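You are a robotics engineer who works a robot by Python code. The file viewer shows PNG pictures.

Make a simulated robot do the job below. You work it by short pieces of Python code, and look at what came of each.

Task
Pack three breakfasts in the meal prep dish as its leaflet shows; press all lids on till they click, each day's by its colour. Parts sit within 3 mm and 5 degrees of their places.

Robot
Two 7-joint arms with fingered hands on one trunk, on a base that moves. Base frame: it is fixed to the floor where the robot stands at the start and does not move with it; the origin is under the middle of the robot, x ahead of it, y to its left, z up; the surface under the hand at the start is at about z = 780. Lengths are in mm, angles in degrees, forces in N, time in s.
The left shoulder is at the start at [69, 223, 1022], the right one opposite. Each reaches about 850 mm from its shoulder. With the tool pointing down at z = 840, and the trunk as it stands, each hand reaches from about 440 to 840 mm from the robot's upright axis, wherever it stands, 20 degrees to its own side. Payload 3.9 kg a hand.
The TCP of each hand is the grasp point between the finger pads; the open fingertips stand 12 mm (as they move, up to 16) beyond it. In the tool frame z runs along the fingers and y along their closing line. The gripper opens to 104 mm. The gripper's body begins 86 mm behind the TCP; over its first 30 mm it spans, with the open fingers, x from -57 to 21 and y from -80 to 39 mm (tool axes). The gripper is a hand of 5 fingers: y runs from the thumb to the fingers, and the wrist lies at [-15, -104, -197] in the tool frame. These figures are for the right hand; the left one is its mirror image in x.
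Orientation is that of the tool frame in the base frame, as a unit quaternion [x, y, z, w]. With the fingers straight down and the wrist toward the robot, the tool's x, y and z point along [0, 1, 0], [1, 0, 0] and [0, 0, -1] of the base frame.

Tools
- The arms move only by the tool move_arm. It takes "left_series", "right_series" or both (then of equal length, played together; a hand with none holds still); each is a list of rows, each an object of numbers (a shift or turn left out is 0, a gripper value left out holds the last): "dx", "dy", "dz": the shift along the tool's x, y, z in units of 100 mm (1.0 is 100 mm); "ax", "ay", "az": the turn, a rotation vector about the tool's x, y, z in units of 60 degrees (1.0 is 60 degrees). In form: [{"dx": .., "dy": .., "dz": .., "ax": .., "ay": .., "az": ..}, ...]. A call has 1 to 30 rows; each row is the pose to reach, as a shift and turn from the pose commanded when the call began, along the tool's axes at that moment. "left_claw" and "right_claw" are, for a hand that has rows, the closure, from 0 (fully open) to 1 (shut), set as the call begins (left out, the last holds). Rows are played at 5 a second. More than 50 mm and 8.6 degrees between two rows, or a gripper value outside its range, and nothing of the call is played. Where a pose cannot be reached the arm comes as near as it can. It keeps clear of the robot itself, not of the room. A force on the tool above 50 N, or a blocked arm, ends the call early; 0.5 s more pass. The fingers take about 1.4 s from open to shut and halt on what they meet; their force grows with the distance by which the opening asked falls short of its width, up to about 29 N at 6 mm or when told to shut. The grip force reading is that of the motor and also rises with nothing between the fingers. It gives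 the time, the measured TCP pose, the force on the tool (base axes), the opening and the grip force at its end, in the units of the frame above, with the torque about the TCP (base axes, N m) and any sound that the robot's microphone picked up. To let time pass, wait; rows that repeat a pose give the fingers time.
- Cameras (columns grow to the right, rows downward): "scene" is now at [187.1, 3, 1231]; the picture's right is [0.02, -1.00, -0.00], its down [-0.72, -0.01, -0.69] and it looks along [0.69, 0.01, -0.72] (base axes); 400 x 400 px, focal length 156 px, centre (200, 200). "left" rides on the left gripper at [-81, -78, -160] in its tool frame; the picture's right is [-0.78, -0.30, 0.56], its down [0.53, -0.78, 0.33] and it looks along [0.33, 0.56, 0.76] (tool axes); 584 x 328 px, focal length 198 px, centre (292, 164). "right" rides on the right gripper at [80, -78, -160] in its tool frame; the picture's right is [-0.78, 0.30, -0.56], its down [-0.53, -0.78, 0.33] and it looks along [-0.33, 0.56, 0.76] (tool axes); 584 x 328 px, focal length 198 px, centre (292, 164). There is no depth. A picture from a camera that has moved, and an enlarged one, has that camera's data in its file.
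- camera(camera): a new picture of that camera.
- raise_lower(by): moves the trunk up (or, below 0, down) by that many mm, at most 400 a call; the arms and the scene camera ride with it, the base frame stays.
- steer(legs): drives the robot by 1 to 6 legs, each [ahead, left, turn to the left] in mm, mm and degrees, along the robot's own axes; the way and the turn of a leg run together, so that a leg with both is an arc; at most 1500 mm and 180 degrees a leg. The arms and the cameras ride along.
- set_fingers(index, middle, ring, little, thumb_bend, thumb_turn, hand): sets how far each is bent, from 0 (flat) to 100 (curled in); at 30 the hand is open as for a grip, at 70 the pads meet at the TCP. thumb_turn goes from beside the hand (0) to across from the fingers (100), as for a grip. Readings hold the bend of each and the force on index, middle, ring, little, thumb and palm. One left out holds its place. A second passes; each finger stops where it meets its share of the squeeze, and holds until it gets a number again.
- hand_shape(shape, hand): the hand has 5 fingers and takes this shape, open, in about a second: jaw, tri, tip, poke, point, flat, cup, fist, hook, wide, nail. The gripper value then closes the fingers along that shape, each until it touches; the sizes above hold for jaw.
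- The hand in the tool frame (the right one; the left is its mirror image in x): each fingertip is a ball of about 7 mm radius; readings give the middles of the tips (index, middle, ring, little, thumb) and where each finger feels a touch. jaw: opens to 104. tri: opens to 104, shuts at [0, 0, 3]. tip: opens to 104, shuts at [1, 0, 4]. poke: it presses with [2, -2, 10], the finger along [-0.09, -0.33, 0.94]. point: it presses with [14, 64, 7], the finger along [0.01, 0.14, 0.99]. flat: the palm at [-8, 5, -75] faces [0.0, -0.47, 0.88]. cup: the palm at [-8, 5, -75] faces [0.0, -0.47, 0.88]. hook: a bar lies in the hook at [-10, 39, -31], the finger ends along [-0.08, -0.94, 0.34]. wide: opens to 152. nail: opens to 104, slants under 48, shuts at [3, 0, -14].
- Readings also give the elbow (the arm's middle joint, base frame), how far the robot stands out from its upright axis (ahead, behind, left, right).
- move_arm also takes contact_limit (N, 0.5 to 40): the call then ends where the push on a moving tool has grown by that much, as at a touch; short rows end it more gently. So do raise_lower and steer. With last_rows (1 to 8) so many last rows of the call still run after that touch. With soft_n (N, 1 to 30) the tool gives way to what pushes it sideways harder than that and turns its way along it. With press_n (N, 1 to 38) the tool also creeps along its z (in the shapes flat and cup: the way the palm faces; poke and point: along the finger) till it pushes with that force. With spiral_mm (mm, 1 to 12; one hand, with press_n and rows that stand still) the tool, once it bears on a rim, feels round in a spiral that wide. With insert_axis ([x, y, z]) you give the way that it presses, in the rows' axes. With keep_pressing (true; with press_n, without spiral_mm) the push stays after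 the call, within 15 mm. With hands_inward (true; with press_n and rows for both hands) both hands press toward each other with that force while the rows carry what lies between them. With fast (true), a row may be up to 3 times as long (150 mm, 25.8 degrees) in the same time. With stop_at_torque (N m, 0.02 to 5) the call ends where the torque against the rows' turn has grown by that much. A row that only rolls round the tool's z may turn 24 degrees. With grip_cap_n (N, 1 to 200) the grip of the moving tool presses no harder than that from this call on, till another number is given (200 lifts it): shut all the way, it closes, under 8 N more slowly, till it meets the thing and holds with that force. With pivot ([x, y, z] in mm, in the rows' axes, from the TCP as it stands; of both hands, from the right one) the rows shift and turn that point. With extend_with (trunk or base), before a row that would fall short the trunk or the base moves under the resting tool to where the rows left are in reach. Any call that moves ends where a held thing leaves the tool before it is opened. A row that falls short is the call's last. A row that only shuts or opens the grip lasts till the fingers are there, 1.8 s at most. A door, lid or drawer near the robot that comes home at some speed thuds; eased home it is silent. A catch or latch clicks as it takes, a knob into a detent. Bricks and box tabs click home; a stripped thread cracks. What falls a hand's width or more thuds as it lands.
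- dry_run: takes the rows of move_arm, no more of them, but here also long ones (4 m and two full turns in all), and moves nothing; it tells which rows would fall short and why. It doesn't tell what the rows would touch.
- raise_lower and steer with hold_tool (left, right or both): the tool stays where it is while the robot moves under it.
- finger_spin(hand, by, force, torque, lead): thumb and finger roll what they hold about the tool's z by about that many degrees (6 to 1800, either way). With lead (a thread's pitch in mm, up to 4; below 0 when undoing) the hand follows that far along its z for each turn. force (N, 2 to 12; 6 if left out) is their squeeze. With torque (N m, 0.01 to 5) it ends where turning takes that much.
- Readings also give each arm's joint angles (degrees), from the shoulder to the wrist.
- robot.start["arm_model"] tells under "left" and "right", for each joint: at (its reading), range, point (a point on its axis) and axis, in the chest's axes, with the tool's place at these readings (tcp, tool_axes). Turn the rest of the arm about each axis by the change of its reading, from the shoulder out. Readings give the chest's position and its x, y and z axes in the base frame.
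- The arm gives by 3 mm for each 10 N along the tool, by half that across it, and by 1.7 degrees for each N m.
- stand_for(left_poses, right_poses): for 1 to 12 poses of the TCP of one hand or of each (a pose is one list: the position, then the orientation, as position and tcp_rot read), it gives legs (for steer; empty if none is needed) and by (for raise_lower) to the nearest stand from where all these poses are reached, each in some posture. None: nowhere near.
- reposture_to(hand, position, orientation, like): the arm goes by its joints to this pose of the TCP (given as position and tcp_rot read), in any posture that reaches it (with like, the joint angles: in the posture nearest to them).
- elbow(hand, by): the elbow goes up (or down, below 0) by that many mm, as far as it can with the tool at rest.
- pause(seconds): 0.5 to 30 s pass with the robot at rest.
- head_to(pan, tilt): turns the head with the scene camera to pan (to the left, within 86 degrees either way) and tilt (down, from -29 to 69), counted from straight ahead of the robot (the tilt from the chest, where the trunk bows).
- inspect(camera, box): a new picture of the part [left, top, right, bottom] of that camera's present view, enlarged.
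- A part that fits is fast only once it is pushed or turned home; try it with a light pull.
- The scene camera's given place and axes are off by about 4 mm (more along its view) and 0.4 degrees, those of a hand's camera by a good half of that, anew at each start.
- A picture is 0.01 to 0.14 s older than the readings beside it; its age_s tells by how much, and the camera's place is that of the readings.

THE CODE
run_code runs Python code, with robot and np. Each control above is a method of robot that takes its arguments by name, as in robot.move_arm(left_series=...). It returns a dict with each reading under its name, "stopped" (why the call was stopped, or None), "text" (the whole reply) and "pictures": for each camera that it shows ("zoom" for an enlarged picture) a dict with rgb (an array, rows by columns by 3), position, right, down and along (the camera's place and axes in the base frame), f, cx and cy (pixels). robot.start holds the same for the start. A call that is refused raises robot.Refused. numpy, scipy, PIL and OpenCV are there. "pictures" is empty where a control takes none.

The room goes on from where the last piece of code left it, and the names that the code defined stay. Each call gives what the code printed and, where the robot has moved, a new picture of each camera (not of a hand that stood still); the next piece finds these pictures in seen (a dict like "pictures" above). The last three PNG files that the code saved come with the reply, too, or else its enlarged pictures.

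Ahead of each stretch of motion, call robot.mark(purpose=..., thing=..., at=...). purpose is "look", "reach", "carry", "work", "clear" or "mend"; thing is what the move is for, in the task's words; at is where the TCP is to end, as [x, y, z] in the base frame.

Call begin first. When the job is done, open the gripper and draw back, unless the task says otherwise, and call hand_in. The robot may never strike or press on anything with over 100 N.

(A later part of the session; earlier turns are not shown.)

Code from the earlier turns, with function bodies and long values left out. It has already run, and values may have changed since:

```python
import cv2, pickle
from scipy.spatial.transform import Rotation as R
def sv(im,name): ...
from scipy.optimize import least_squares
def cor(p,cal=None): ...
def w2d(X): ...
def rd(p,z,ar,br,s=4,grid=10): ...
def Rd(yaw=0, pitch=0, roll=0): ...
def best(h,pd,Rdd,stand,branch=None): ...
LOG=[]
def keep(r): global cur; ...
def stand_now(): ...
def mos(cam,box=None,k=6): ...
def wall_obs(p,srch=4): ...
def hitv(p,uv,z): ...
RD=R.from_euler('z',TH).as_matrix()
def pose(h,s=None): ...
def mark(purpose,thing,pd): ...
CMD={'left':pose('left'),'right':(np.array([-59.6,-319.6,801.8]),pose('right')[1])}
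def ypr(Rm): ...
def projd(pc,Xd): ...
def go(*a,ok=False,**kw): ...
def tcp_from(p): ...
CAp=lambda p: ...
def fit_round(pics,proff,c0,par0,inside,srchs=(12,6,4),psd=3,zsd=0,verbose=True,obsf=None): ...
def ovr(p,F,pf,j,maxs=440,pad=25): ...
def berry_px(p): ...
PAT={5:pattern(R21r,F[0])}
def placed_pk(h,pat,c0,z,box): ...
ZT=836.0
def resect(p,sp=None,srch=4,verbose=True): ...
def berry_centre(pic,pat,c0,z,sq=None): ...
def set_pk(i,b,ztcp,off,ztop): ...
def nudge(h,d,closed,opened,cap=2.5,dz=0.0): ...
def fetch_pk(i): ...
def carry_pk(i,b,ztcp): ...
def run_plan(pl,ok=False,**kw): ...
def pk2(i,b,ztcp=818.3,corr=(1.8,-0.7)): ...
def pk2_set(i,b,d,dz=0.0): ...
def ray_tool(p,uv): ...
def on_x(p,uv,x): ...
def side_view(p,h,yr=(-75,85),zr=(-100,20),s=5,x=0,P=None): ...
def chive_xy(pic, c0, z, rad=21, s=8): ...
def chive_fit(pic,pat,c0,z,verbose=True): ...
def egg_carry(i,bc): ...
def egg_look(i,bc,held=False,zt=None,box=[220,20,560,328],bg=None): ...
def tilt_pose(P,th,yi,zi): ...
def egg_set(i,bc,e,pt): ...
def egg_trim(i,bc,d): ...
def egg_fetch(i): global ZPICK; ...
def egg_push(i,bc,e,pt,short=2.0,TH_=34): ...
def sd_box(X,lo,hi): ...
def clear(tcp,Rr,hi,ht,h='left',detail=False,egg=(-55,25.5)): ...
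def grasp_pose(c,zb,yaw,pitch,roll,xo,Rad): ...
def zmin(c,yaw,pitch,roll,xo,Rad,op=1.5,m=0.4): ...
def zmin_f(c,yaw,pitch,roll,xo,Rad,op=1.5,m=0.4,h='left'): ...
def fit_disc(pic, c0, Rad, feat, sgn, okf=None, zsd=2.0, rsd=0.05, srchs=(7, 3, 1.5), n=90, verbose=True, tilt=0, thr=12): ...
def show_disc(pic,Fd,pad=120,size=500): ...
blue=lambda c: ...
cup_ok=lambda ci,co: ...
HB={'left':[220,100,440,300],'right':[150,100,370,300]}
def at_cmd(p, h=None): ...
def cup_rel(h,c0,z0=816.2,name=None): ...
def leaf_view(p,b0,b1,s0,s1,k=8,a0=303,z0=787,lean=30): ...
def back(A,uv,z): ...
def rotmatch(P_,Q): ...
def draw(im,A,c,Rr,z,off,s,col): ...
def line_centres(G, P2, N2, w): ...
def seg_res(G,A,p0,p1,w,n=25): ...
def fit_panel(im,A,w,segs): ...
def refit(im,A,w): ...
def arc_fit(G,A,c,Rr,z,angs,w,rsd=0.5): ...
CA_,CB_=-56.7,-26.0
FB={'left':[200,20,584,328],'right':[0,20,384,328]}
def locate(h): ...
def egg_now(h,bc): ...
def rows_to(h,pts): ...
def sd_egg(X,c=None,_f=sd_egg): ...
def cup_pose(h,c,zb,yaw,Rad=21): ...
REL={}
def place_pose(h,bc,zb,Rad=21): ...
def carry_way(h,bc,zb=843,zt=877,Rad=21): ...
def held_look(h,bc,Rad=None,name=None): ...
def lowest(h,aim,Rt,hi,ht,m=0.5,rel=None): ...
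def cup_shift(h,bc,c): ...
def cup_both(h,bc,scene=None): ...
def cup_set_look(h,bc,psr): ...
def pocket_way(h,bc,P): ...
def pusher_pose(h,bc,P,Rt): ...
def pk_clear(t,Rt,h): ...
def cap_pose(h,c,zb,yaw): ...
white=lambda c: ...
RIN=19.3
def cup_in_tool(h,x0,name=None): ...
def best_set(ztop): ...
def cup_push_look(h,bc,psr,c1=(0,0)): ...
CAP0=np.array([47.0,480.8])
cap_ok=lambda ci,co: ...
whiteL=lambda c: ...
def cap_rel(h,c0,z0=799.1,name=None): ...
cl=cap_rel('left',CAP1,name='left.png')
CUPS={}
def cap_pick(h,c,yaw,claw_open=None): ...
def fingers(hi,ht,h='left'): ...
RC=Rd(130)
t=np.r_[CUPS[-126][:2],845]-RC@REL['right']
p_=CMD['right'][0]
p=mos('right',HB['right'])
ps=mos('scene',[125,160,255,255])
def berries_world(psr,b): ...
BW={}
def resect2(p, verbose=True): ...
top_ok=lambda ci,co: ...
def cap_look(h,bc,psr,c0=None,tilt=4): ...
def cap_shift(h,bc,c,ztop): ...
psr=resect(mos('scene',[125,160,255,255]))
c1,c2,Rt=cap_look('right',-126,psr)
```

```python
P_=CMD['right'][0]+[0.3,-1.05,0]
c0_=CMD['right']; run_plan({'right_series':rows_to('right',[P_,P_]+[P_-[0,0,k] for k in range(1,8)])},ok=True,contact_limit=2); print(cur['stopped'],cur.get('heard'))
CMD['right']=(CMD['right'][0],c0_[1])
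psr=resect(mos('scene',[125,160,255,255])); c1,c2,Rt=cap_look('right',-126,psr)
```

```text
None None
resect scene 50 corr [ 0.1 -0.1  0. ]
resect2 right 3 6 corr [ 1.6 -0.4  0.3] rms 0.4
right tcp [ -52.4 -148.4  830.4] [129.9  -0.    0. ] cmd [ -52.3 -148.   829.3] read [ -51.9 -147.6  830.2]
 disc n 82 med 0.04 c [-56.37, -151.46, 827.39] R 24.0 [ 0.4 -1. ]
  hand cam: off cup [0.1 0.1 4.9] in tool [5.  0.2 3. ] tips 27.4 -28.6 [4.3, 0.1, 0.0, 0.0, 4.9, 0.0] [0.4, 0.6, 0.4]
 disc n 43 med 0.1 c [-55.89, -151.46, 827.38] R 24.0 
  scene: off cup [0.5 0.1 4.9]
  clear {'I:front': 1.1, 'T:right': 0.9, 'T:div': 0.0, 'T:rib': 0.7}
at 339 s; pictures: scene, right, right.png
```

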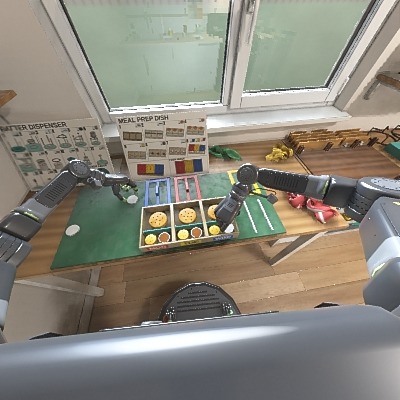

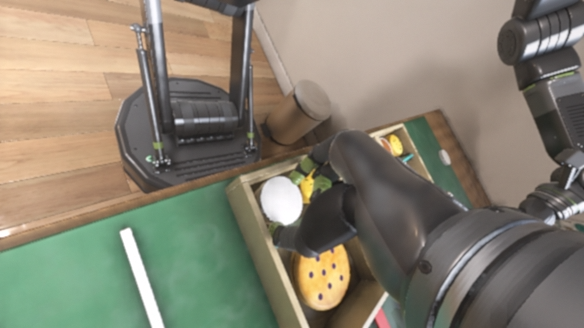

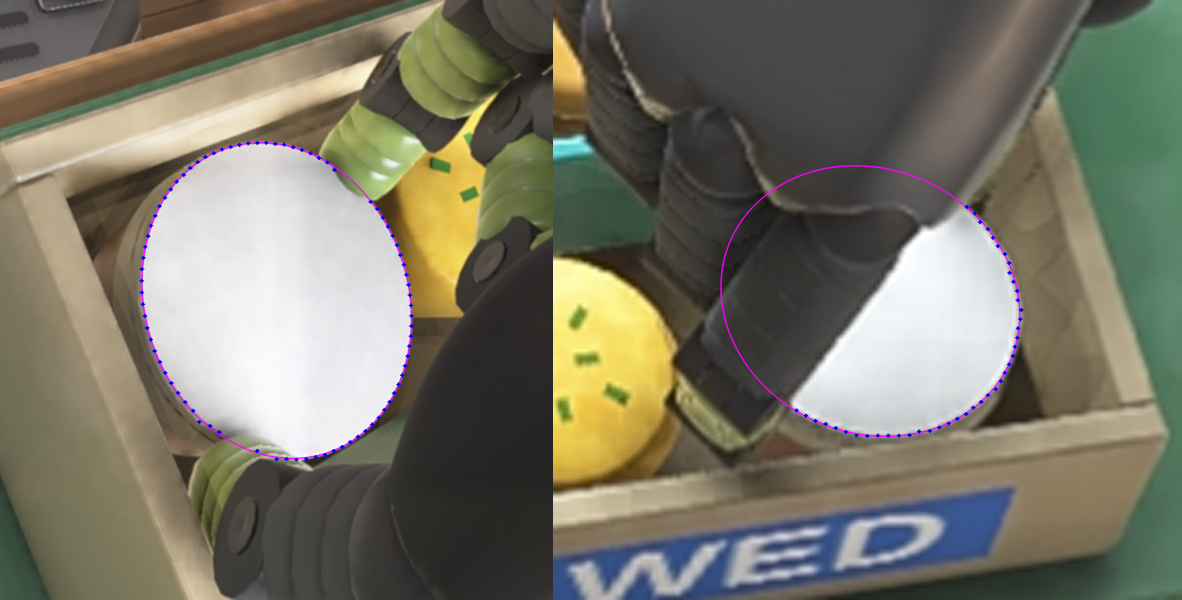

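```python
def cap_release(h,bc):
    P_,Rt=CMD[h]; mark('work','cup lid',np.r_[CUPS[bc][:2],836])
    run_plan({h+'_series':rows_to(h,[P_+[0,0,2],P_+[0,0,7],P_+[0,0,11.5]])},ok=True,**{h+'_claw':0.54}); print('stop',cur['stopped'],cur.get('heard'),cur[h+'_finger forces'],cur[h+'_ft_force'])
    psr=resect(mos('scene',[125,160,255,255])); return cap_look(h,bc,psr,np.r_[CUPS[bc][:2],827.0])
c1,c2,Rt=cap_release('right',-126)
```

```text
stop None None [0.0, 0.0, 0.0, 0.0, 0.0, 0.0] [0.3, -0.3, 0.1]
resect scene 52 corr [-0.  -0.   0.1]
resect2 right 7 6 corr [ 0.5 -1.   0.3] rms 2.44
right tcp [ -52.1 -148.7  841.6] [129.8  -0.   -0.1] cmd [ -52.4 -148.4  841.9] read [ -51.8 -148.6  841.3]
 disc n 86 med 0.03 c [-56.23, -151.09, 826.63] R 24.0 [ 0.1 -0.7]
  hand cam: off cup [0.2 0.4 4.1] in tool [ 4.7  0.8 14.9] tips 29.7 -32.0 [0.0, 0.0, 0.0, 0.0, 0.0, 0.0] [0.3, -0.3, 0.1]
 disc n 47 med 0.13 c [-55.57, -151.17, 826.62] R 24.0 
  scene: off cup [0.9 0.4 4.1]
  clear {'T:right': 1.6}
at 341 s; pictures: scene, right, right.png
```

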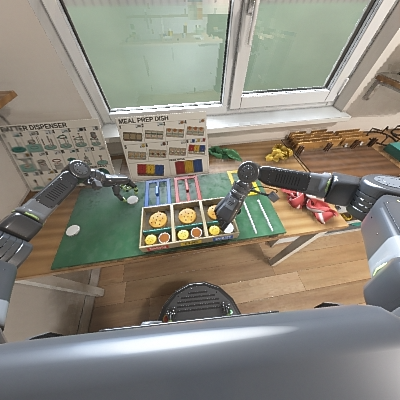

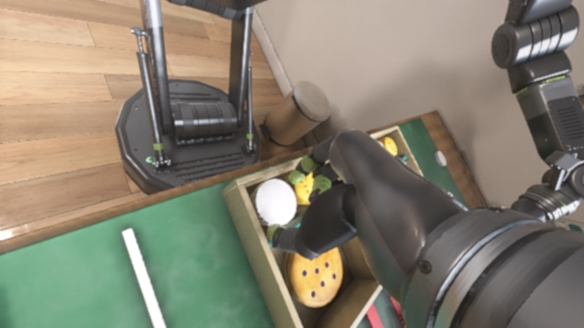

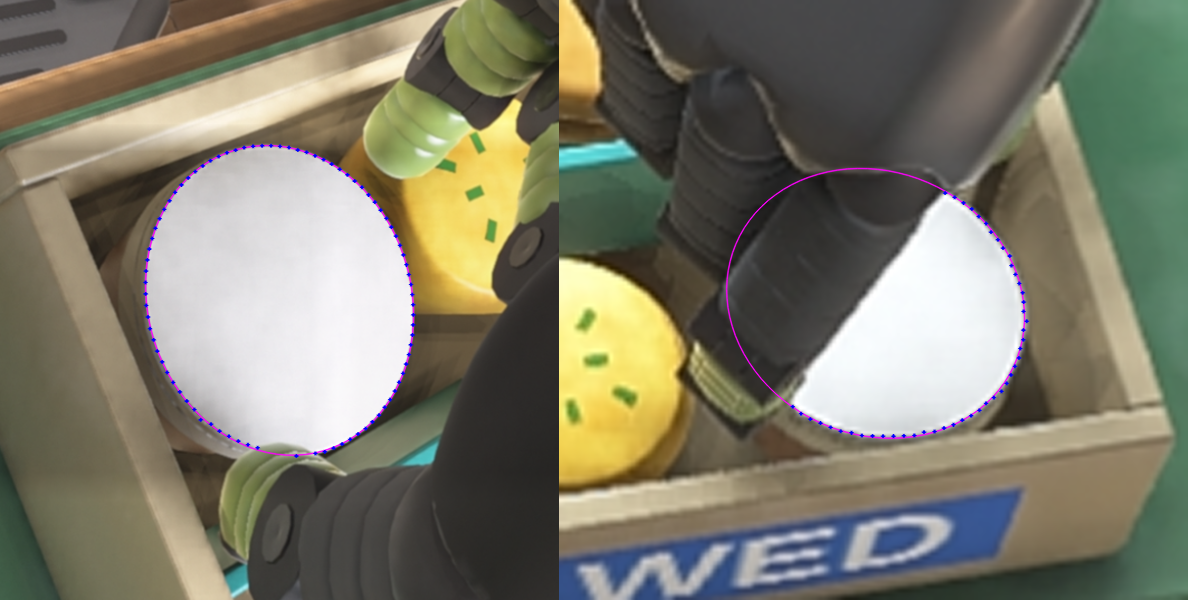

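```python
def snd(): 
    t=cur['text']; return [l for l in t.split('\n') if any(w in l.lower() for w in('click','heard','sound','thud','snap','crack'))]
def cap_press(h,c,N=12,rows=5):
    P_,Rt=CMD[h]; t=np.r_[c[:2],c[2]+12.5]-Rt@[0,-0.3,0]
    run_plan({h+'_series':rows_to(h,[np.r_[(P_[:2]+t[:2])/2,P_[2]],np.r_[t[:2],P_[2]],t])},**{h+'_claw':0.92})
    print(pose(h)[0],cur[h+'_fingertips'][0],cur[h+'_fingertips'][4],cur[h+'_ft_force'])
    keep(robot.move_arm(**{h+'_series':[dict(dx=0.0)]*rows},press_n=N)); CMD[h]=(pose(h)[0],Rt)
    print(cur['stopped'],snd(),pose(h)[0],cur[h+'_ft_force'],cur[h+'_mean force'],cur[h+'_finger forces'],cur[h+'_fingertips'][0],cur[h+'_fingertips'][4])
cap_press('right',np.array([-56.0,-151.2,827.0]))
print([k for k in cur if k not in LOG[-3]])
```

```text
[ -54.8 -151.1  838.8] [0.9, 6.9, 3.1] [1.4, -11.1, 2.8] [-0.3, -0.1, 0.1]
None ['heard: snap'] [ -55.2 -150.5  836. ] [-1.0, -0.8, 11.7] [-0.78, -0.75, 10.3] [8.9, 0.1, 0.0, 0.0, 2.7, 0.1] [1.1, 9.1, 4.3] [0.3, -11.2, 1.8]
['text', 'left_mean force', 'right_mean force', 'right_touch', 'heard', 'pictures']
at 343 s; pictures: scene, right
```

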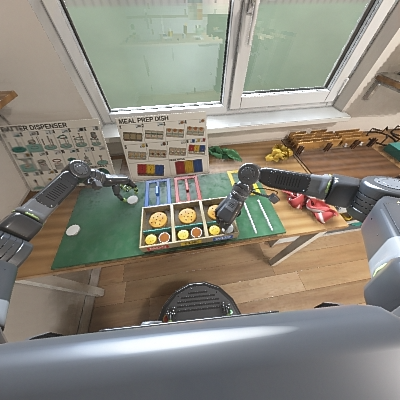

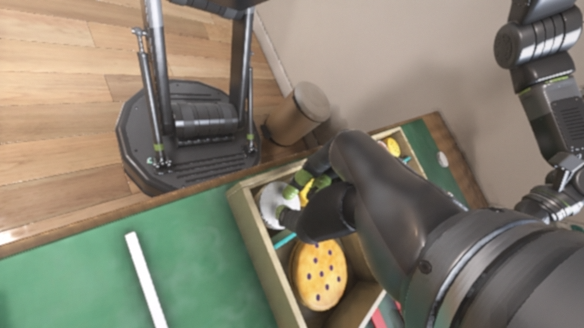

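```python
SL=mos('scene',[135,160,275,215]); SLr=resect(mos('scene',[125,160,275,255]))
sv(rd(SLr,799.5,(90,300),(-390,210),s=3,grid=20),'a.png')
st=stand_now()+(0,)
for y,p_,r in [(90,0,0),(90,0,-10),(90,0,-20),(90,10,0),(90,-10,0),(90,-20,0),(90,20,0),(-90,0,0)]:
    print(y,p_,r,[float(round(best('right',pd,Rd(y,p_,r),st,-1)[0])) for pd in((197,-307,812),(197,-307,870),(0,0,850),(0,0,880))])
print(Rd(90,0,-20).round(2), stand_now())
```

```text
resect scene 50 corr [0.1 0.  0.1]
90 0 0 [-99.0, -99.0, 48.0, 46.0]
90 0 -10 [-99.0, 18.0, 41.0, 38.0]
90 0 -20 [33.0, 43.0, 34.0, 31.0]
90 10 0 [-99.0, -99.0, 49.0, 46.0]
90 -10 0 [-99.0, -99.0, 46.0, 47.0]
90 -20 0 [-99.0, -99.0, 40.0, 41.0]
90 20 0 [-99.0, -99.0, 51.0, 47.0]
-90 0 0 [33.0, 29.0, -90.0, -90.0]
[[-0.9  0.   0.3]
 [ 0.   1.  -0. ]
 [-0.3  0.  -0.9]] (np.float64(-399.66061414610965), np.float64(19.177405826512057), np.float64(-4.403982057925951))
at 343 s; pictures: a.png
```

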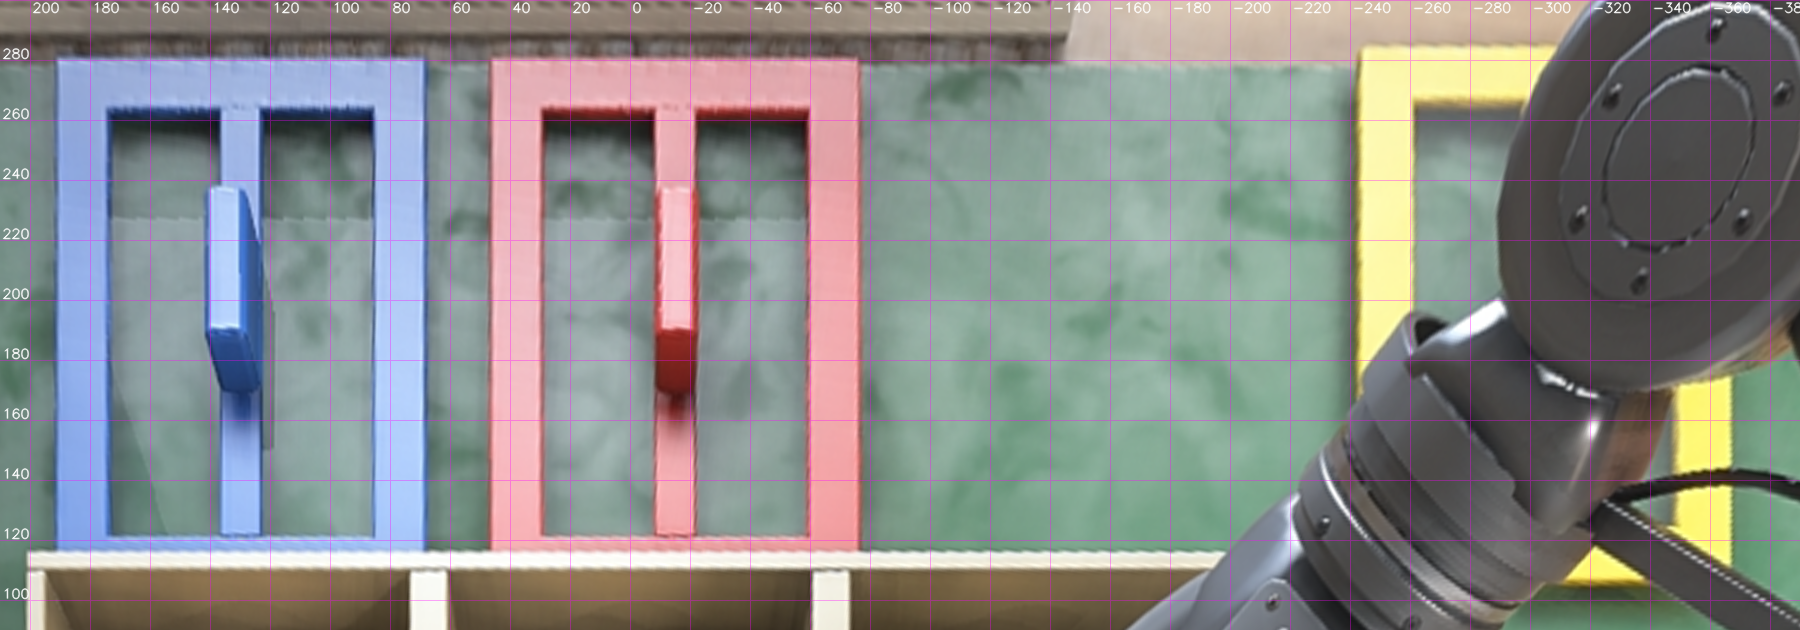

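```python
print(cur['stands out'],cur['trunk travel left (down, up)'])
s0=stand_now()
T=[('right',(196,-305,811),90),('right',(196,-305,875),90),('right',(0,0,848),90),('right',(0,0,880),90),('left',(192,130,811),-90),('left',(192,-15,811),-90),('left',(0,126,848),-90),('left',(0,126,880),-90),('left',(0,-126,848),-90),('left',(0,-126,880),-90)]
for da,db,dz in [(0,0,0),(0,0,-80),(40,0,0),(60,0,0),(40,-40,0),(60,-30,0),(80,-30,0)]:
    print((da,db,dz),[int(round(best(h,pd,Rd(y),(s0[0]+da,s0[1]+db,s0[2],dz),-1)[0])) for h,pd,y in T])
```

```text
[626.0, 360.0, 510.0, 500.0] [-312.0, 79.0]
(0, 0, 0) [-99, -99, 49, 46, 40, 27, 37, 35, 37, 37]
(0, 0, -80) [-99, -99, 44, 43, 46, 34, 32, 31, 38, 38]
(40, 0, 0) [-99, 27, 39, 37, 54, 38, 29, 26, 38, 38]
(60, 0, 0) [30, 36, 35, 33, 56, 41, 25, 22, 38, 39]
(40, -40, 0) [23, 37, 42, 40, 51, 44, 29, 26, 43, 40]
(60, -30, 0) [37, 38, 37, 35, 54, 45, 25, 22, 40, 38]
(80, -30, 0) [43, 40, 33, 31, 56, 48, 21, 18, 37, 34]
at 343 s; pictures: none, as the robot has not moved
```

```python
def cap_rel(h,c0,z0=799.1,name=None):
    p=mos(h,HB[h]); q=at_cmd(p); F=fit_round([q],CAp,(c0[0],c0[1],z0-9),(24.0,24.0,9.0),whiteL,psd=0.05,zsd=2,srchs=(12,6,4))
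    if name: sv(ovr(q,F,CAp,0,400,120),name)
    return F[0]+[0,0,9]
def cap_pick(h,c,yaw,other=None):
    g,Rg=cap_pose(h,c,c[2]-1.8,yaw); g=g+Rg@[0,0.8,0]; mark('reach','cup lid',g)
    go(**{h:[(g+[0,0,3.0],Rg)]},**(other or {}),step=42 if other else 9,rad=14,quiet=True,**{h+'_claw':0.44})
    go(**{h:[(g+[0,0,-2.5],None)]},step=1,lin=True,contact_limit=1.5,ok=True,quiet=True)
    z=pose(h)[0][2]; print('touch',z,bool(cur['stopped']),cur[h+'_finger forces'],cur[h+'_ft_force'])
    CMD[h]=(np.r_[g[:2],z if cur['stopped'] else g[2]-2.5],Rg)
    c2=cap_rel(h,c,799.1,h+'.png'); REL[h]=Rg.T@(c2-CMD[h][0]); print('in tool',REL[h].round(1),'wanted',(Rg.T@(c-g)).round(1))
    return c2
p_=CMD['right'][0]
WR=[((p_[0],p_[1],876),None),((136,-275,876),Rd(90))]
c2=cap_pick('left',cl,-50,{'right':WR})
psr=resect(mos('scene',[125,160,255,255]))
F2=fit_disc(psr,np.r_[CUPS[-126][:2],825.3],24.0,blue,-1,top_ok,zsd=0.2,rsd=0.2,srchs=(3,2),thr=8); print((F2[0]-[CA_,-126+CB_,0]).round(1)); sv(show_disc(psr,F2,pad=80,size=500),'a.png')
```

```text
touch 801.5 True [0.0, 0.0, 0.0, 0.0, 0.4, 0.0] [1.2, 0.3, 0.3]
n [85] med 0.07 c [169.8 253.  790. ] par [24. 24.  9.]
in tool [-4.  -1.1  2.5] wanted [-5.  -0.8  1.6]
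resect scene 58 corr [ 0.  -0.   0.2]
 disc n 88 med 0.11 c [-55.39, -151.12, 825.3] R 24.04 
[  1.3   0.9 825.3]
at 347 s; pictures: scene, right, left, left.png, a.png
```

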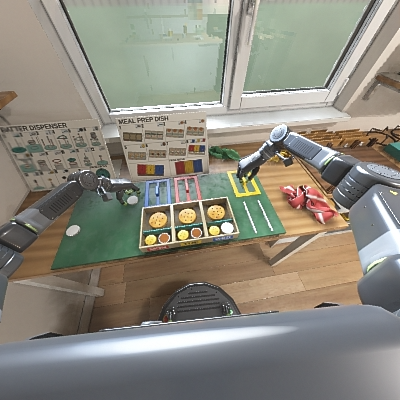

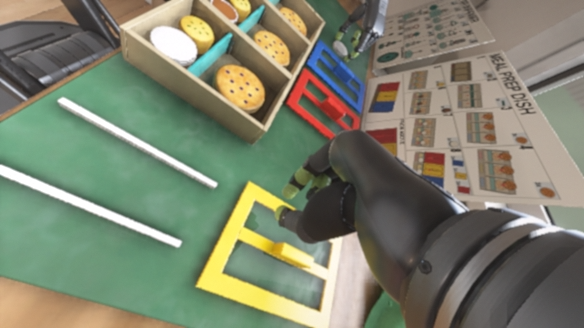

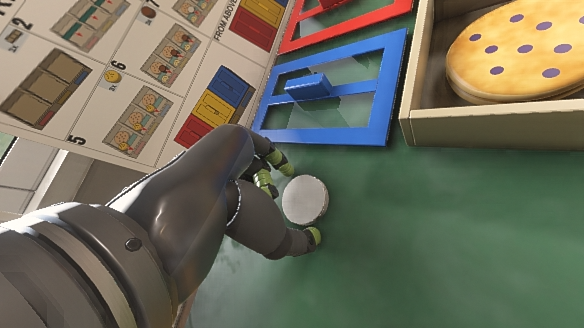

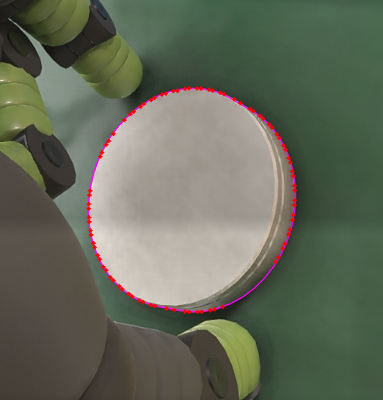

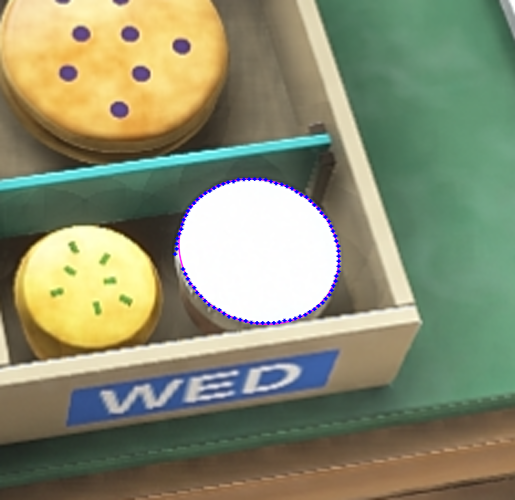

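```python
def cap_carry(h,bc,yaw):
    run_plan({h+'_series':rows_to(h,[CMD[h][0]+CMD[h][1]@[0.5,0,0.5]]*3)},grip_cap_n=4.5,**{h+'_claw':0.66})
    print(cur[h+'_finger_gap'],cur[h+'_finger forces'],cur[h+'_fingertips'][0],cur[h+'_fingertips'][4],cur[h+'_ft_force'])
    assert cur[h+'_finger forces'][0]>2 and cur[h+'_finger forces'][4]>2
    REL[h]=np.array([REL[h][0]-0.7,-1.5,2.6]); RC=Rd(yaw); t=np.r_[CUPS[bc][:2],842]-RC@REL[h]; p_=CMD[h][0]
    mark('carry','cup lid',t+[0,0,-14])
    go(**{h:[((p_[0],p_[1],866),None),((t[0],t[1],866),RC),(t,None)]},rad=14,step=40,hold=1,quiet=True)
    psr=resect(mos('scene',[125,160,255,255])); return cap_look(h,bc,psr)
top_ok=lambda ci,co:(ci[:,2]>110)&(ci[:,2]>0.86*ci[:,0])&(ci[:,0]>0.88*ci[:,1])
c1,c2,Rt=cap_carry('left',0,-50)
```

```text
43.8 [4.2, 0.0, 0.0, 0.0, 5.0, 0.1] [-0.2, 28.6, 4.6] [0.4, -29.9, 2.6] [0.2, 0.1, 3.0]
resect scene 36 corr [ 0.  -0.1  0.1]
resect2 left 20 15 corr [-0.  -0.1  1.3] rms 0.39
left tcp [-51.9 -25.7 846.6] [-50.2   0.2  -0.1] cmd [-51.3 -23.6 844.6] read [-50.8 -25.2 846.2]
 disc n 70 med 0.06 c [-55.63, -27.83, 844.0] R 24.0 [0.2 0.9]
  hand cam: off cup [ 0.3 -2.4 21.5] in tool [-4.2 -0.7  2.6] tips 28.6 -30.0 [4.0, 0.1, 0.0, 0.1, 4.0, 0.0] [-0.8, 0.0, -0.6]
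 disc n 64 med 0.21 c [-55.44, -27.76, 843.96] R 23.99 
  scene: off cup [ 0.5 -2.3 21.5]
  clear {}
at 353 s; pictures: scene, left, left.png
```

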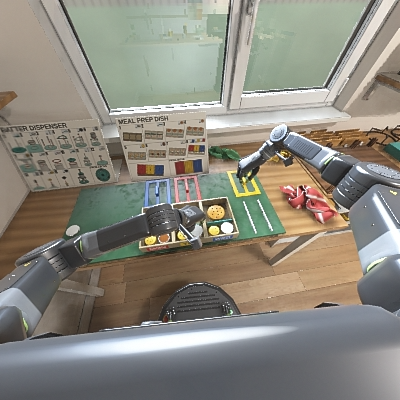

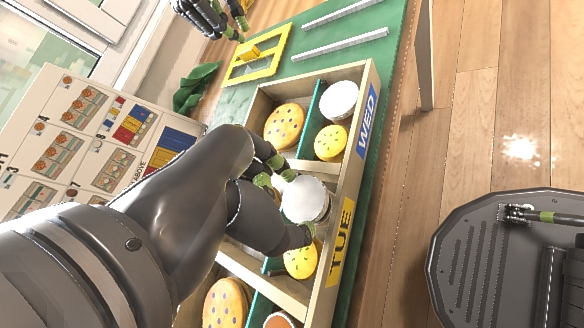

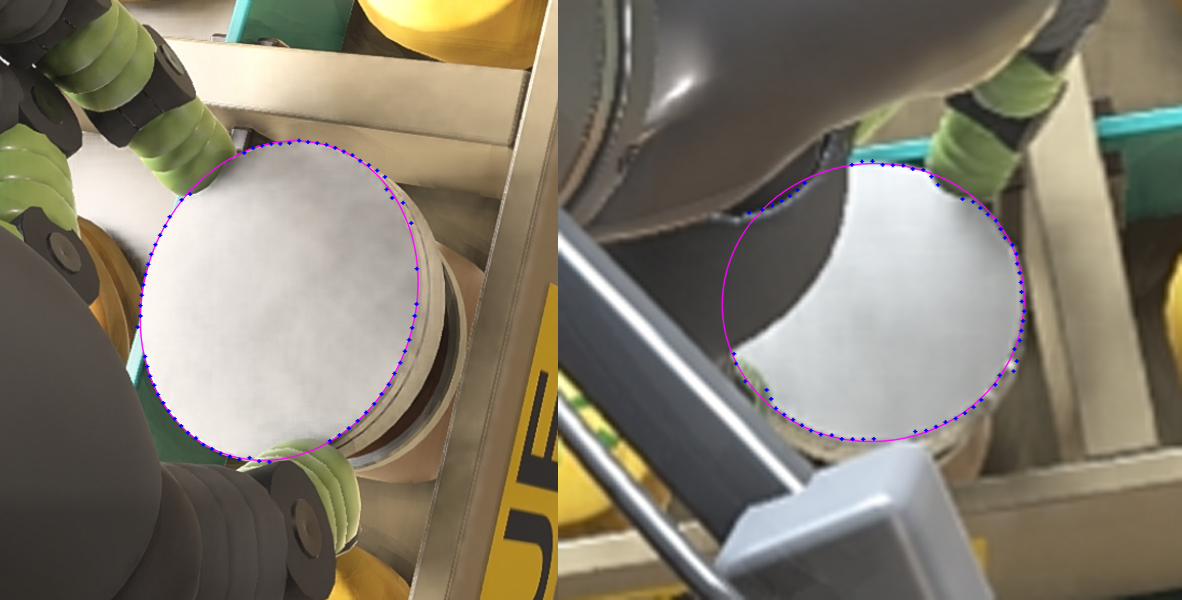

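```python
go(left=cap_shift('left',0,c1,833.5),n=3,hold=1,quiet=True)
psr=resect(mos('scene',[125,160,255,255])); c1,c2,Rt=cap_look('left',0,psr)
```

```text
resect scene 40 corr [ 0.1 -0.   0.1]
resect2 left 19 14 corr [-0.3  0.8 -0.4] rms 0.43
left tcp [-52.4 -22.8 835.3] [-50.3   0.2  -0.1] cmd [-52.2 -23.3 836.1] read [-52.7 -22.3 833.8]
 disc n 78 med 0.06 c [-56.08, -24.84, 831.9] R 24.0 [ 1.  -0.6]
  hand cam: off cup [-0.2  0.6  9.4] in tool [-4.1 -0.8  3.4] tips 28.6 -30.0 [3.4, 0.0, 0.1, 0.1, 3.5, 0.1] [-0.5, 0.2, -0.9]
 disc n 64 med 0.19 c [-55.95, -24.91, 831.91] R 24.0 
  scene: off cup [-0.1  0.6  9.4]
  clear {'I:right': 1.4, 'I:div': 2.8, 'I:rib': 2.7, 'T:front': 2.3}
at 354 s; pictures: scene, left, left.png
```

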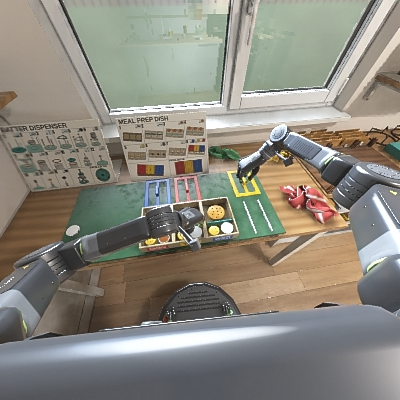

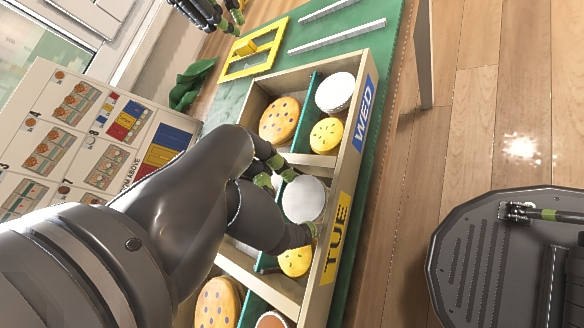

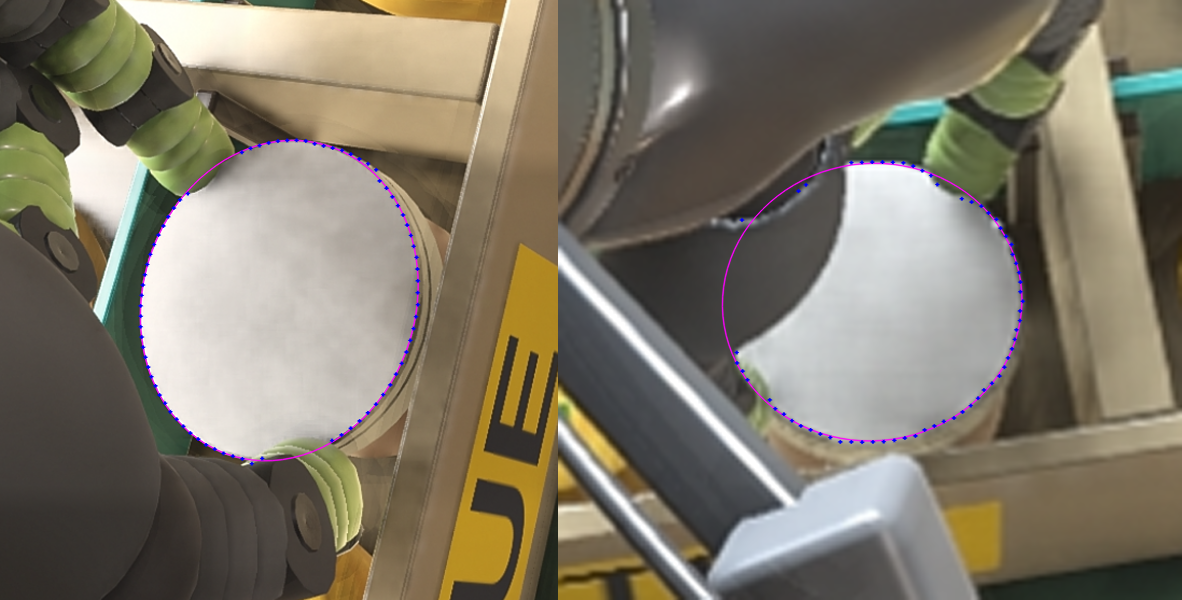

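```python
def cap_lower(h,bc,d,dz):
    P_=CMD[h][0]+[d[0],d[1],0]; c0_=CMD[h]; n=int(np.ceil(dz))
    run_plan({h+'_series':rows_to(h,[P_]+[P_-[0,0,dz*k/n] for k in range(1,n+1)])},ok=True,contact_limit=2); print(cur['stopped'],snd())
    CMD[h]=(CMD[h][0],c0_[1]); psr=resect(mos('scene',[125,160,255,255])); return cap_look(h,bc,psr)
c1,c2,Rt=cap_lower('left',0,(0,-0.35),3.5)
```

```text
None []
resect scene 39 corr [ 0.1 -0.1  0.1]
resect2 left 19 13 corr [-0.5  0.8  0.4] rms 0.85
left tcp [-52.4 -23.6 832.2] [-50.3   0.2  -0.1] cmd [-52.4 -23.1 831.8] read [-51.3 -23.6 832.1]
 disc n 78 med 0.05 c [-55.61, -25.7, 828.07] R 24.0 [ 1.4 -0.4]
  hand cam: off cup [ 0.3 -0.2  5.6] in tool [-3.8 -0.4  4.1] tips 28.6 -30.0 [3.6, 0.0, 0.0, 0.0, 3.6, 0.0] [-0.1, 0.4, 0.6]
 disc n 64 med 0.15 c [-55.56, -25.78, 828.06] R 24.0 
  scene: off cup [ 0.3 -0.3  5.6]
  clear {'I:right': -0.8, 'I:div': 1.7, 'I:rib': 0.4, 'T:front': 1.5}
at 355 s; pictures: scene, left, left.png
```

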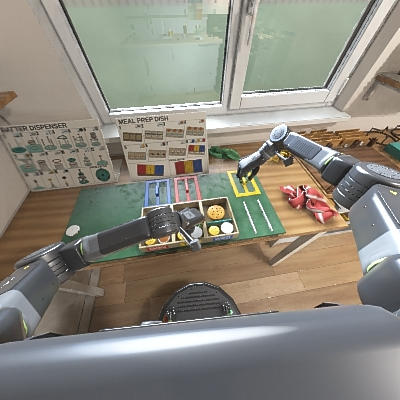

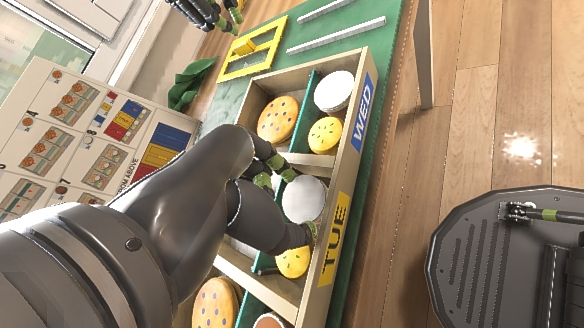

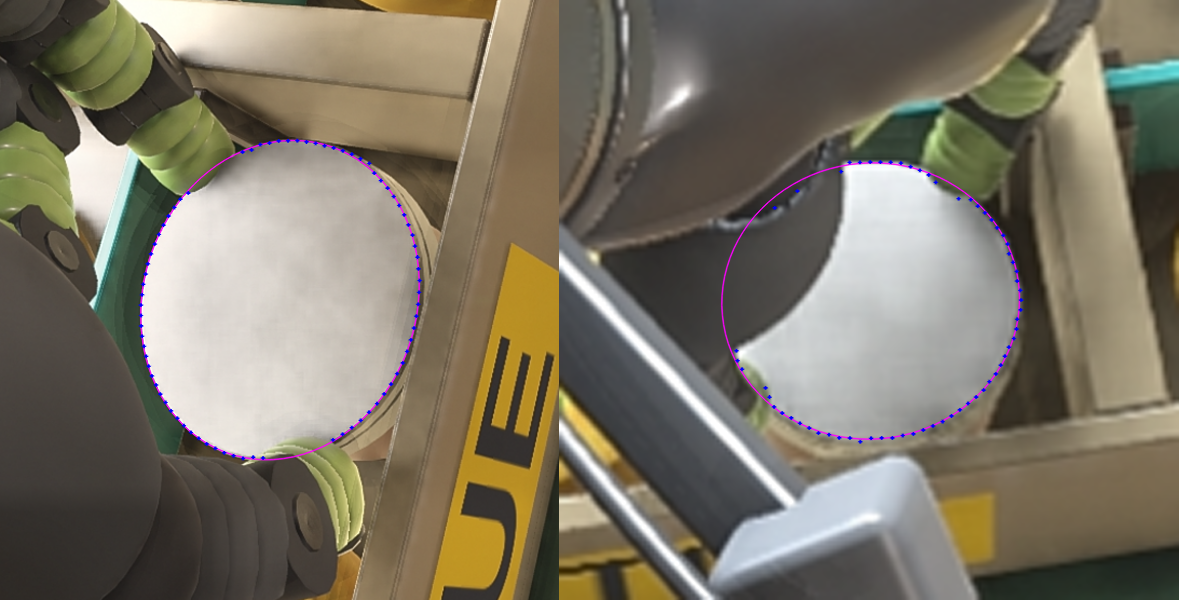

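```python
c1,c2,Rt=cap_release('left',0)
assert np.linalg.norm((c1-CUPS[0])[:2])<1.6 and c1[2]<829
cap_press('left',np.r_[c1[:2],827.2])
```

```text
stop None None [0.0, 0.0, 0.0, 0.0, 0.1, 0.0] [0.3, -0.4, 0.7]
resect scene 36 corr [ 0.  -0.1  0.1]
resect2 left 21 17 corr [-0.9  1.   0.3] rms 0.88
left tcp [-52.5 -23.1 843.5] [-50.2   0.2  -0.1] cmd [-52.4 -23.6 843.7] read [-51.3 -23.4 843.8]
 disc n 85 med 0.04 c [-56.13, -25.84, 826.81] R 24.0 [-1.1  0.1]
  hand cam: off cup [-0.2 -0.4  4.3] in tool [-4.5 -0.3 16.6] tips 30.5 -31.8 [0.0, 0.0, 0.0, 0.0, 0.1, 0.0] [0.3, -0.4, 0.7]
 disc n 58 med 0.14 c [-56.02, -25.73, 826.79] R 23.99 
  scene: off cup [-0.1 -0.3  4.3]
  clear {'I:right': 4.0, 'T:front': 3.4}
[-54.9 -26.4 838.8] [-1.1, 12.1, 2.4] [0.2, -14.7, 2.2] [-0.3, -0.2, -0.1]
None ['heard: snap'] [-56.2 -27.  835.7] [-0.4, 3.1, 12.3] [-0.49, 2.17, 10.01] [0.1, 0.0, 0.1, 0.0, 12.2, 0.0] [-1.8, 4.4, 2.3] [0.9, -9.0, 0.6]
at 359 s; pictures: scene, left, left.png
```

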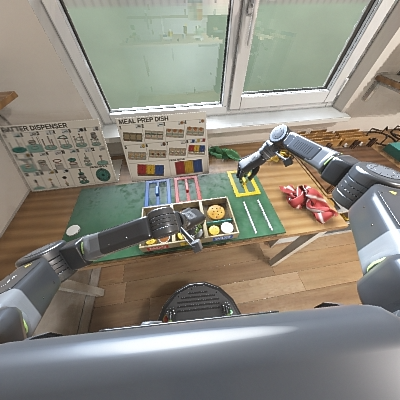

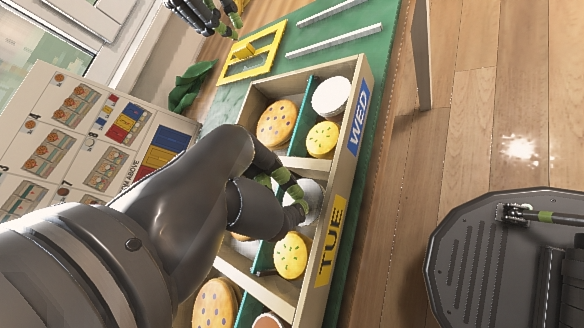

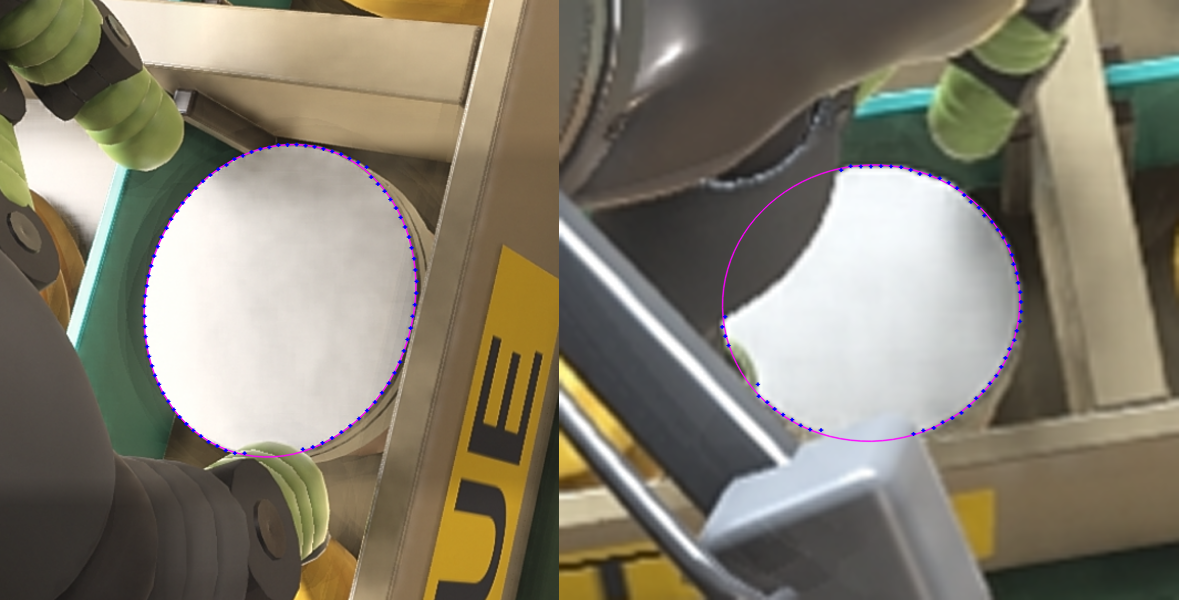

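```python
psr=resect(mos('scene',[125,160,255,255])); c1,c2,Rt=cap_look('left',0,psr,np.r_[CUPS[0][:2],825.5],tilt=0.5); print((c1-[CA_,CB_,0]).round(1))
```

```text
resect scene 41 corr [ 0.  -0.   0.2]
resect2 left 20 16 corr [-0.5  0.1  0.7] rms 0.77
left tcp [-56.9 -26.4 836.2] [-50.3   0.3  -0.2] cmd [-56.2 -27.  835.7] read [-56.2 -27.  835.7]
 disc n 43 med 0.04 c [-55.52, -26.17, 825.08] R 24.0 [-0.3 -0. ]
  hand cam: off cup [ 0.4 -0.7  2.6] in tool [ 1.2  0.6 11.2] tips 4.4 -9.0 [0.1, 0.0, 0.1, 0.0, 12.2, 0.0] [-0.4, 3.1, 12.3]
 disc n 31 med 0.12 c [-55.31, -26.28, 825.09] R 24.0 
  scene: off cup [ 0.6 -0.8  2.6]
  clear {}
[  1.2  -0.2 825.1]
at 359 s; pictures: left.png
```

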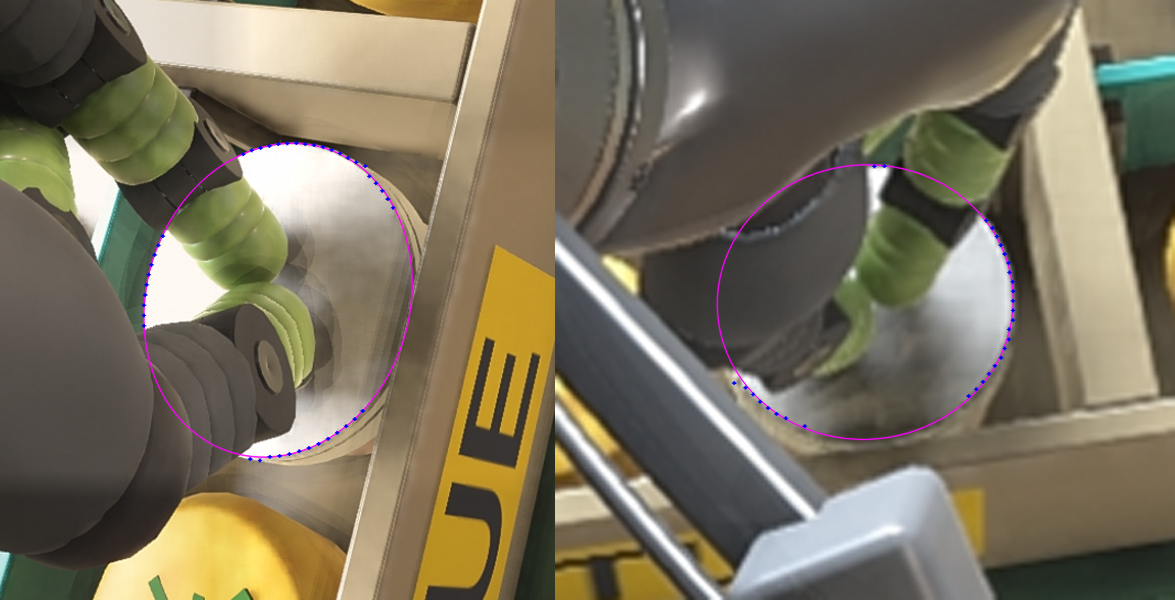

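```python
p_=CMD['left'][0]; gL,RL=cap_pose('left',CAP0,797.4,-50); mark('reach','cup lid',gL)
go(left=[((p_[0],p_[1],858),None)],n=2,quiet=True); p_=CMD['left'][0]
go(left=[((p_[0],p_[1]+10,872),None),((gL[0],gL[1],866),RL),((gL[0],gL[1],820),None)],rad=16,hold=1,quiet=True,left_claw=0.44)
cl=cap_rel('left',CAP0); c2=cap_pick('left',cl,-50)
psr=resect(mos('scene',[125,160,255,255]))
for b in (0,-126): F2=fit_disc(psr,np.r_[CUPS[b][:2],825.3],24.0,blue,-1,top_ok,zsd=0.2,rsd=0.2,srchs=(3,2),thr=8); print((F2[0]-[CA_,b+CB_,0]).round(1))
CUPS[126]=fit_disc(psr,(CA_,126+CB_,822.5),RIN,blue,1,cup_ok,zsd=0.1,rsd=0.1,srchs=(4,2.5),thr=6)[0]
```

```text
!! off target left [-56.9 -26.4 858. ] [-55.3 -26.4 852.9]
!! off target left [ 50.8 484.  820. ] [ 53.3 482.5 812.4]
n [59] med 0.08 c [ 47.3 481.3 793.8] par [24. 24.  9.]
!! off target left [ 51.6 483.9 807.4] [ 54.7 483.7 802.3]
touch 802.4 True [0.5, 0.0, 0.0, 0.0, 1.3, 0.0] [0.5, 0.3, 1.1]
n [56] med 0.08 c [ 45.6 482.  790.7] par [24. 24.  9.]
in tool [-5.9 -2.4  2.7] wanted [-5.  -0.8  1.6]
resect scene 58 corr [ 0.1 -0.1  0.2]
 disc n 90 med 0.12 c [-55.41, -26.2, 825.3] R 24.05 
[  1.3  -0.2 825.3]
 disc n 89 med 0.13 c [-55.48, -151.1, 825.3] R 24.04 
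[  1.2   0.9 825.3]
 disc n 90 med 0.08 c [-57.57, 100.55, 822.5] R 19.15
at 366 s; pictures: scene, left, left.png
```

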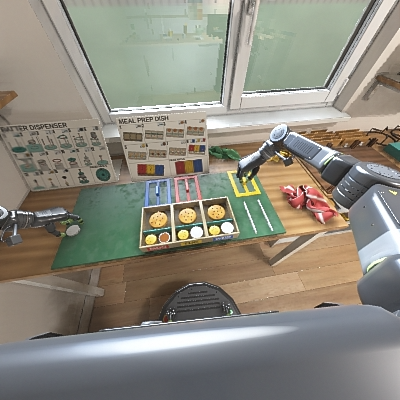

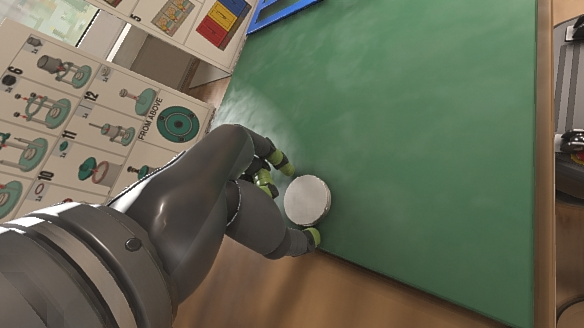

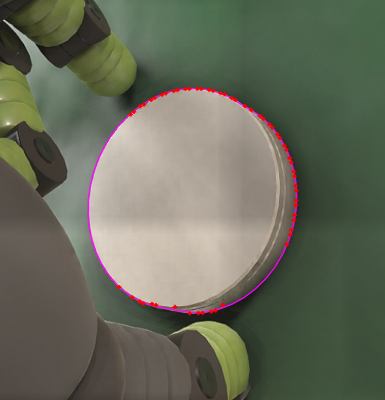

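```python
def cap_carry(h,bc,yaw,d):
    run_plan({h+'_series':rows_to(h,[CMD[h][0]+CMD[h][1]@d]*3)},grip_cap_n=4.5,**{h+'_claw':0.66})
    print(cur[h+'_finger_gap'],cur[h+'_finger forces'],cur[h+'_fingertips'][0],cur[h+'_fingertips'][4],cur[h+'_ft_force'])
    assert cur[h+'_finger forces'][0]>2 and cur[h+'_finger forces'][4]>2
    REL[h]=np.array([-5.0,-1.0,2.6]); RC=Rd(yaw); t=np.r_[CUPS[bc][:2],843]-RC@REL[h]; p_=CMD[h][0]
    mark('carry','cup lid',t+[0,0,-14])
    go(**{h:[((p_[0],p_[1],866),None),((t[0],t[1],866),RC),(t,None)]},rad=14,step=42,hold=1,quiet=True)
    psr=resect(mos('scene',[125,160,255,255])); return cap_look(h,bc,psr)
CMD['left']=(np.r_[pose('left')[0][:2]*0.7+CMD['left'][0][:2]*0.3,801.6],CMD['left'][1])
c1,c2,Rt=cap_carry('left',126,-50,np.array([-0.9,-1.0,0.3]))
```

```text
43.9 [3.6, 0.0, 0.0, 0.0, 4.6, 0.1] [-0.4, 27.2, 3.0] [-0.4, -29.7, 3.4] [0.1, 0.2, 0.3]
resect scene 46 corr [0.1 0.  0.1]
resect2 left 26 13 corr [-0.3  1.7  0.4] rms 0.36
left tcp [-53.2 103.5 847.7] [-50.2   0.2  -0.1] cmd [-53.1 103.  845.6] read [-52.  103.9 848.5]
 disc n 75 med 0.06 c [-59.55, 99.48, 844.85] R 24.0 [2.1 1.4]
  hand cam: off cup [-2.  -1.1 22.4] in tool [-7.4 -1.   2.9] tips 27.2 -28.7 [3.4, 0.0, 0.0, 0.0, 3.2, 0.1] [0.1, -0.3, -0.1]
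 disc n 86 med 0.34 c [-59.34, 99.42, 844.95] R 24.02 
  scene: off cup [-1.8 -1.1 22.5]
  clear {}
at 371 s; pictures: scene, left, left.png
```

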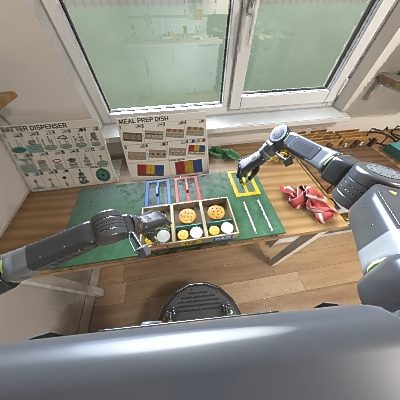

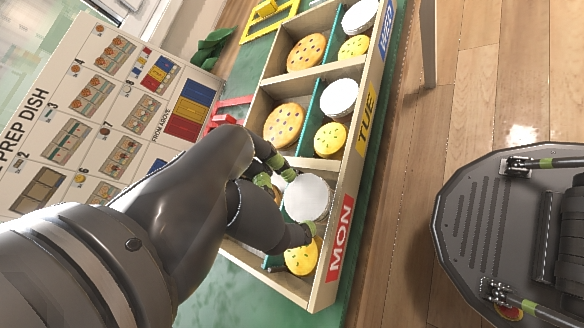

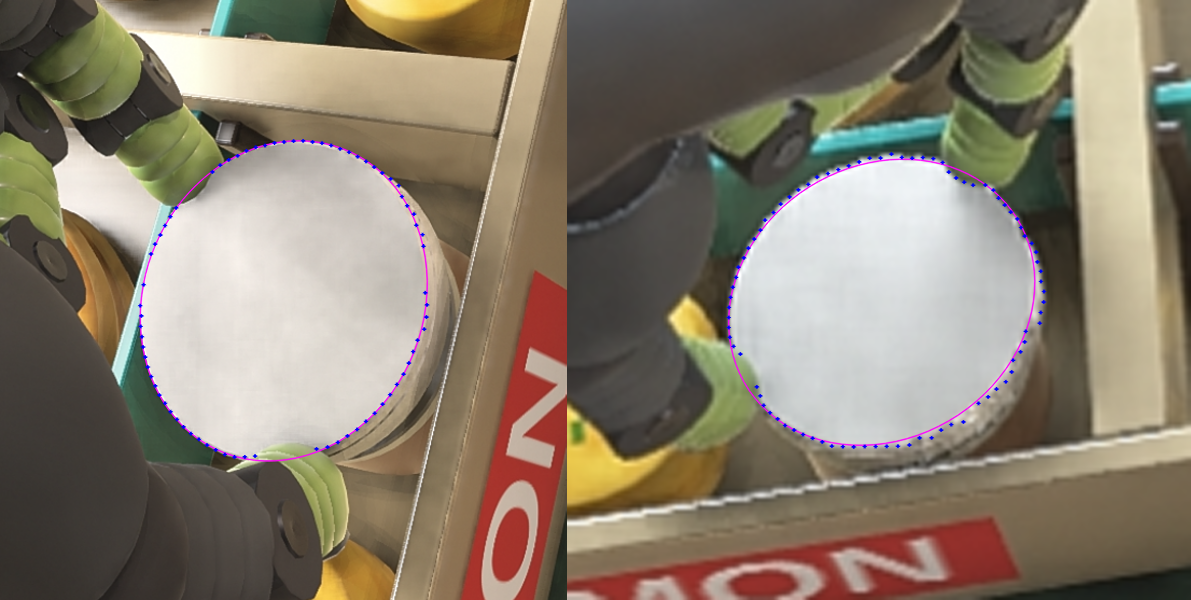

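```python
go(left=cap_shift('left',126,c1,833.3),n=3,quiet=True)
psr=resect(mos('scene',[125,160,255,255])); c1,c2,Rt=cap_look('left',126,psr)
```

```text
resect scene 47 corr [0.1 0.  0.2]
resect2 left 19 15 corr [0.5 0.7 1.7] rms 0.4
left tcp [-52.3 104.4 836. ] [-50.2   0.2  -0.1] cmd [-51.3 104.6 836.2] read [-52.3 105.1 836. ]
 disc n 79 med 0.06 c [-58.11, 100.5, 832.57] R 24.0 [1.9 0.1]
  hand cam: off cup [-0.5 -0.1 10.1] in tool [-6.9 -0.7  3.4] tips 27.2 -28.7 [3.4, 0.1, 0.1, 0.0, 3.2, 0.0] [-0.7, 0.8, -0.5]
 disc n 85 med 0.24 c [-57.98, 100.36, 832.66] R 24.02 
  scene: off cup [-0.4 -0.2 10.2]
  clear {'I:right': 3.5, 'I:div': 3.8, 'T:front': 3.3}
at 372 s; pictures: scene, left, left.png
```

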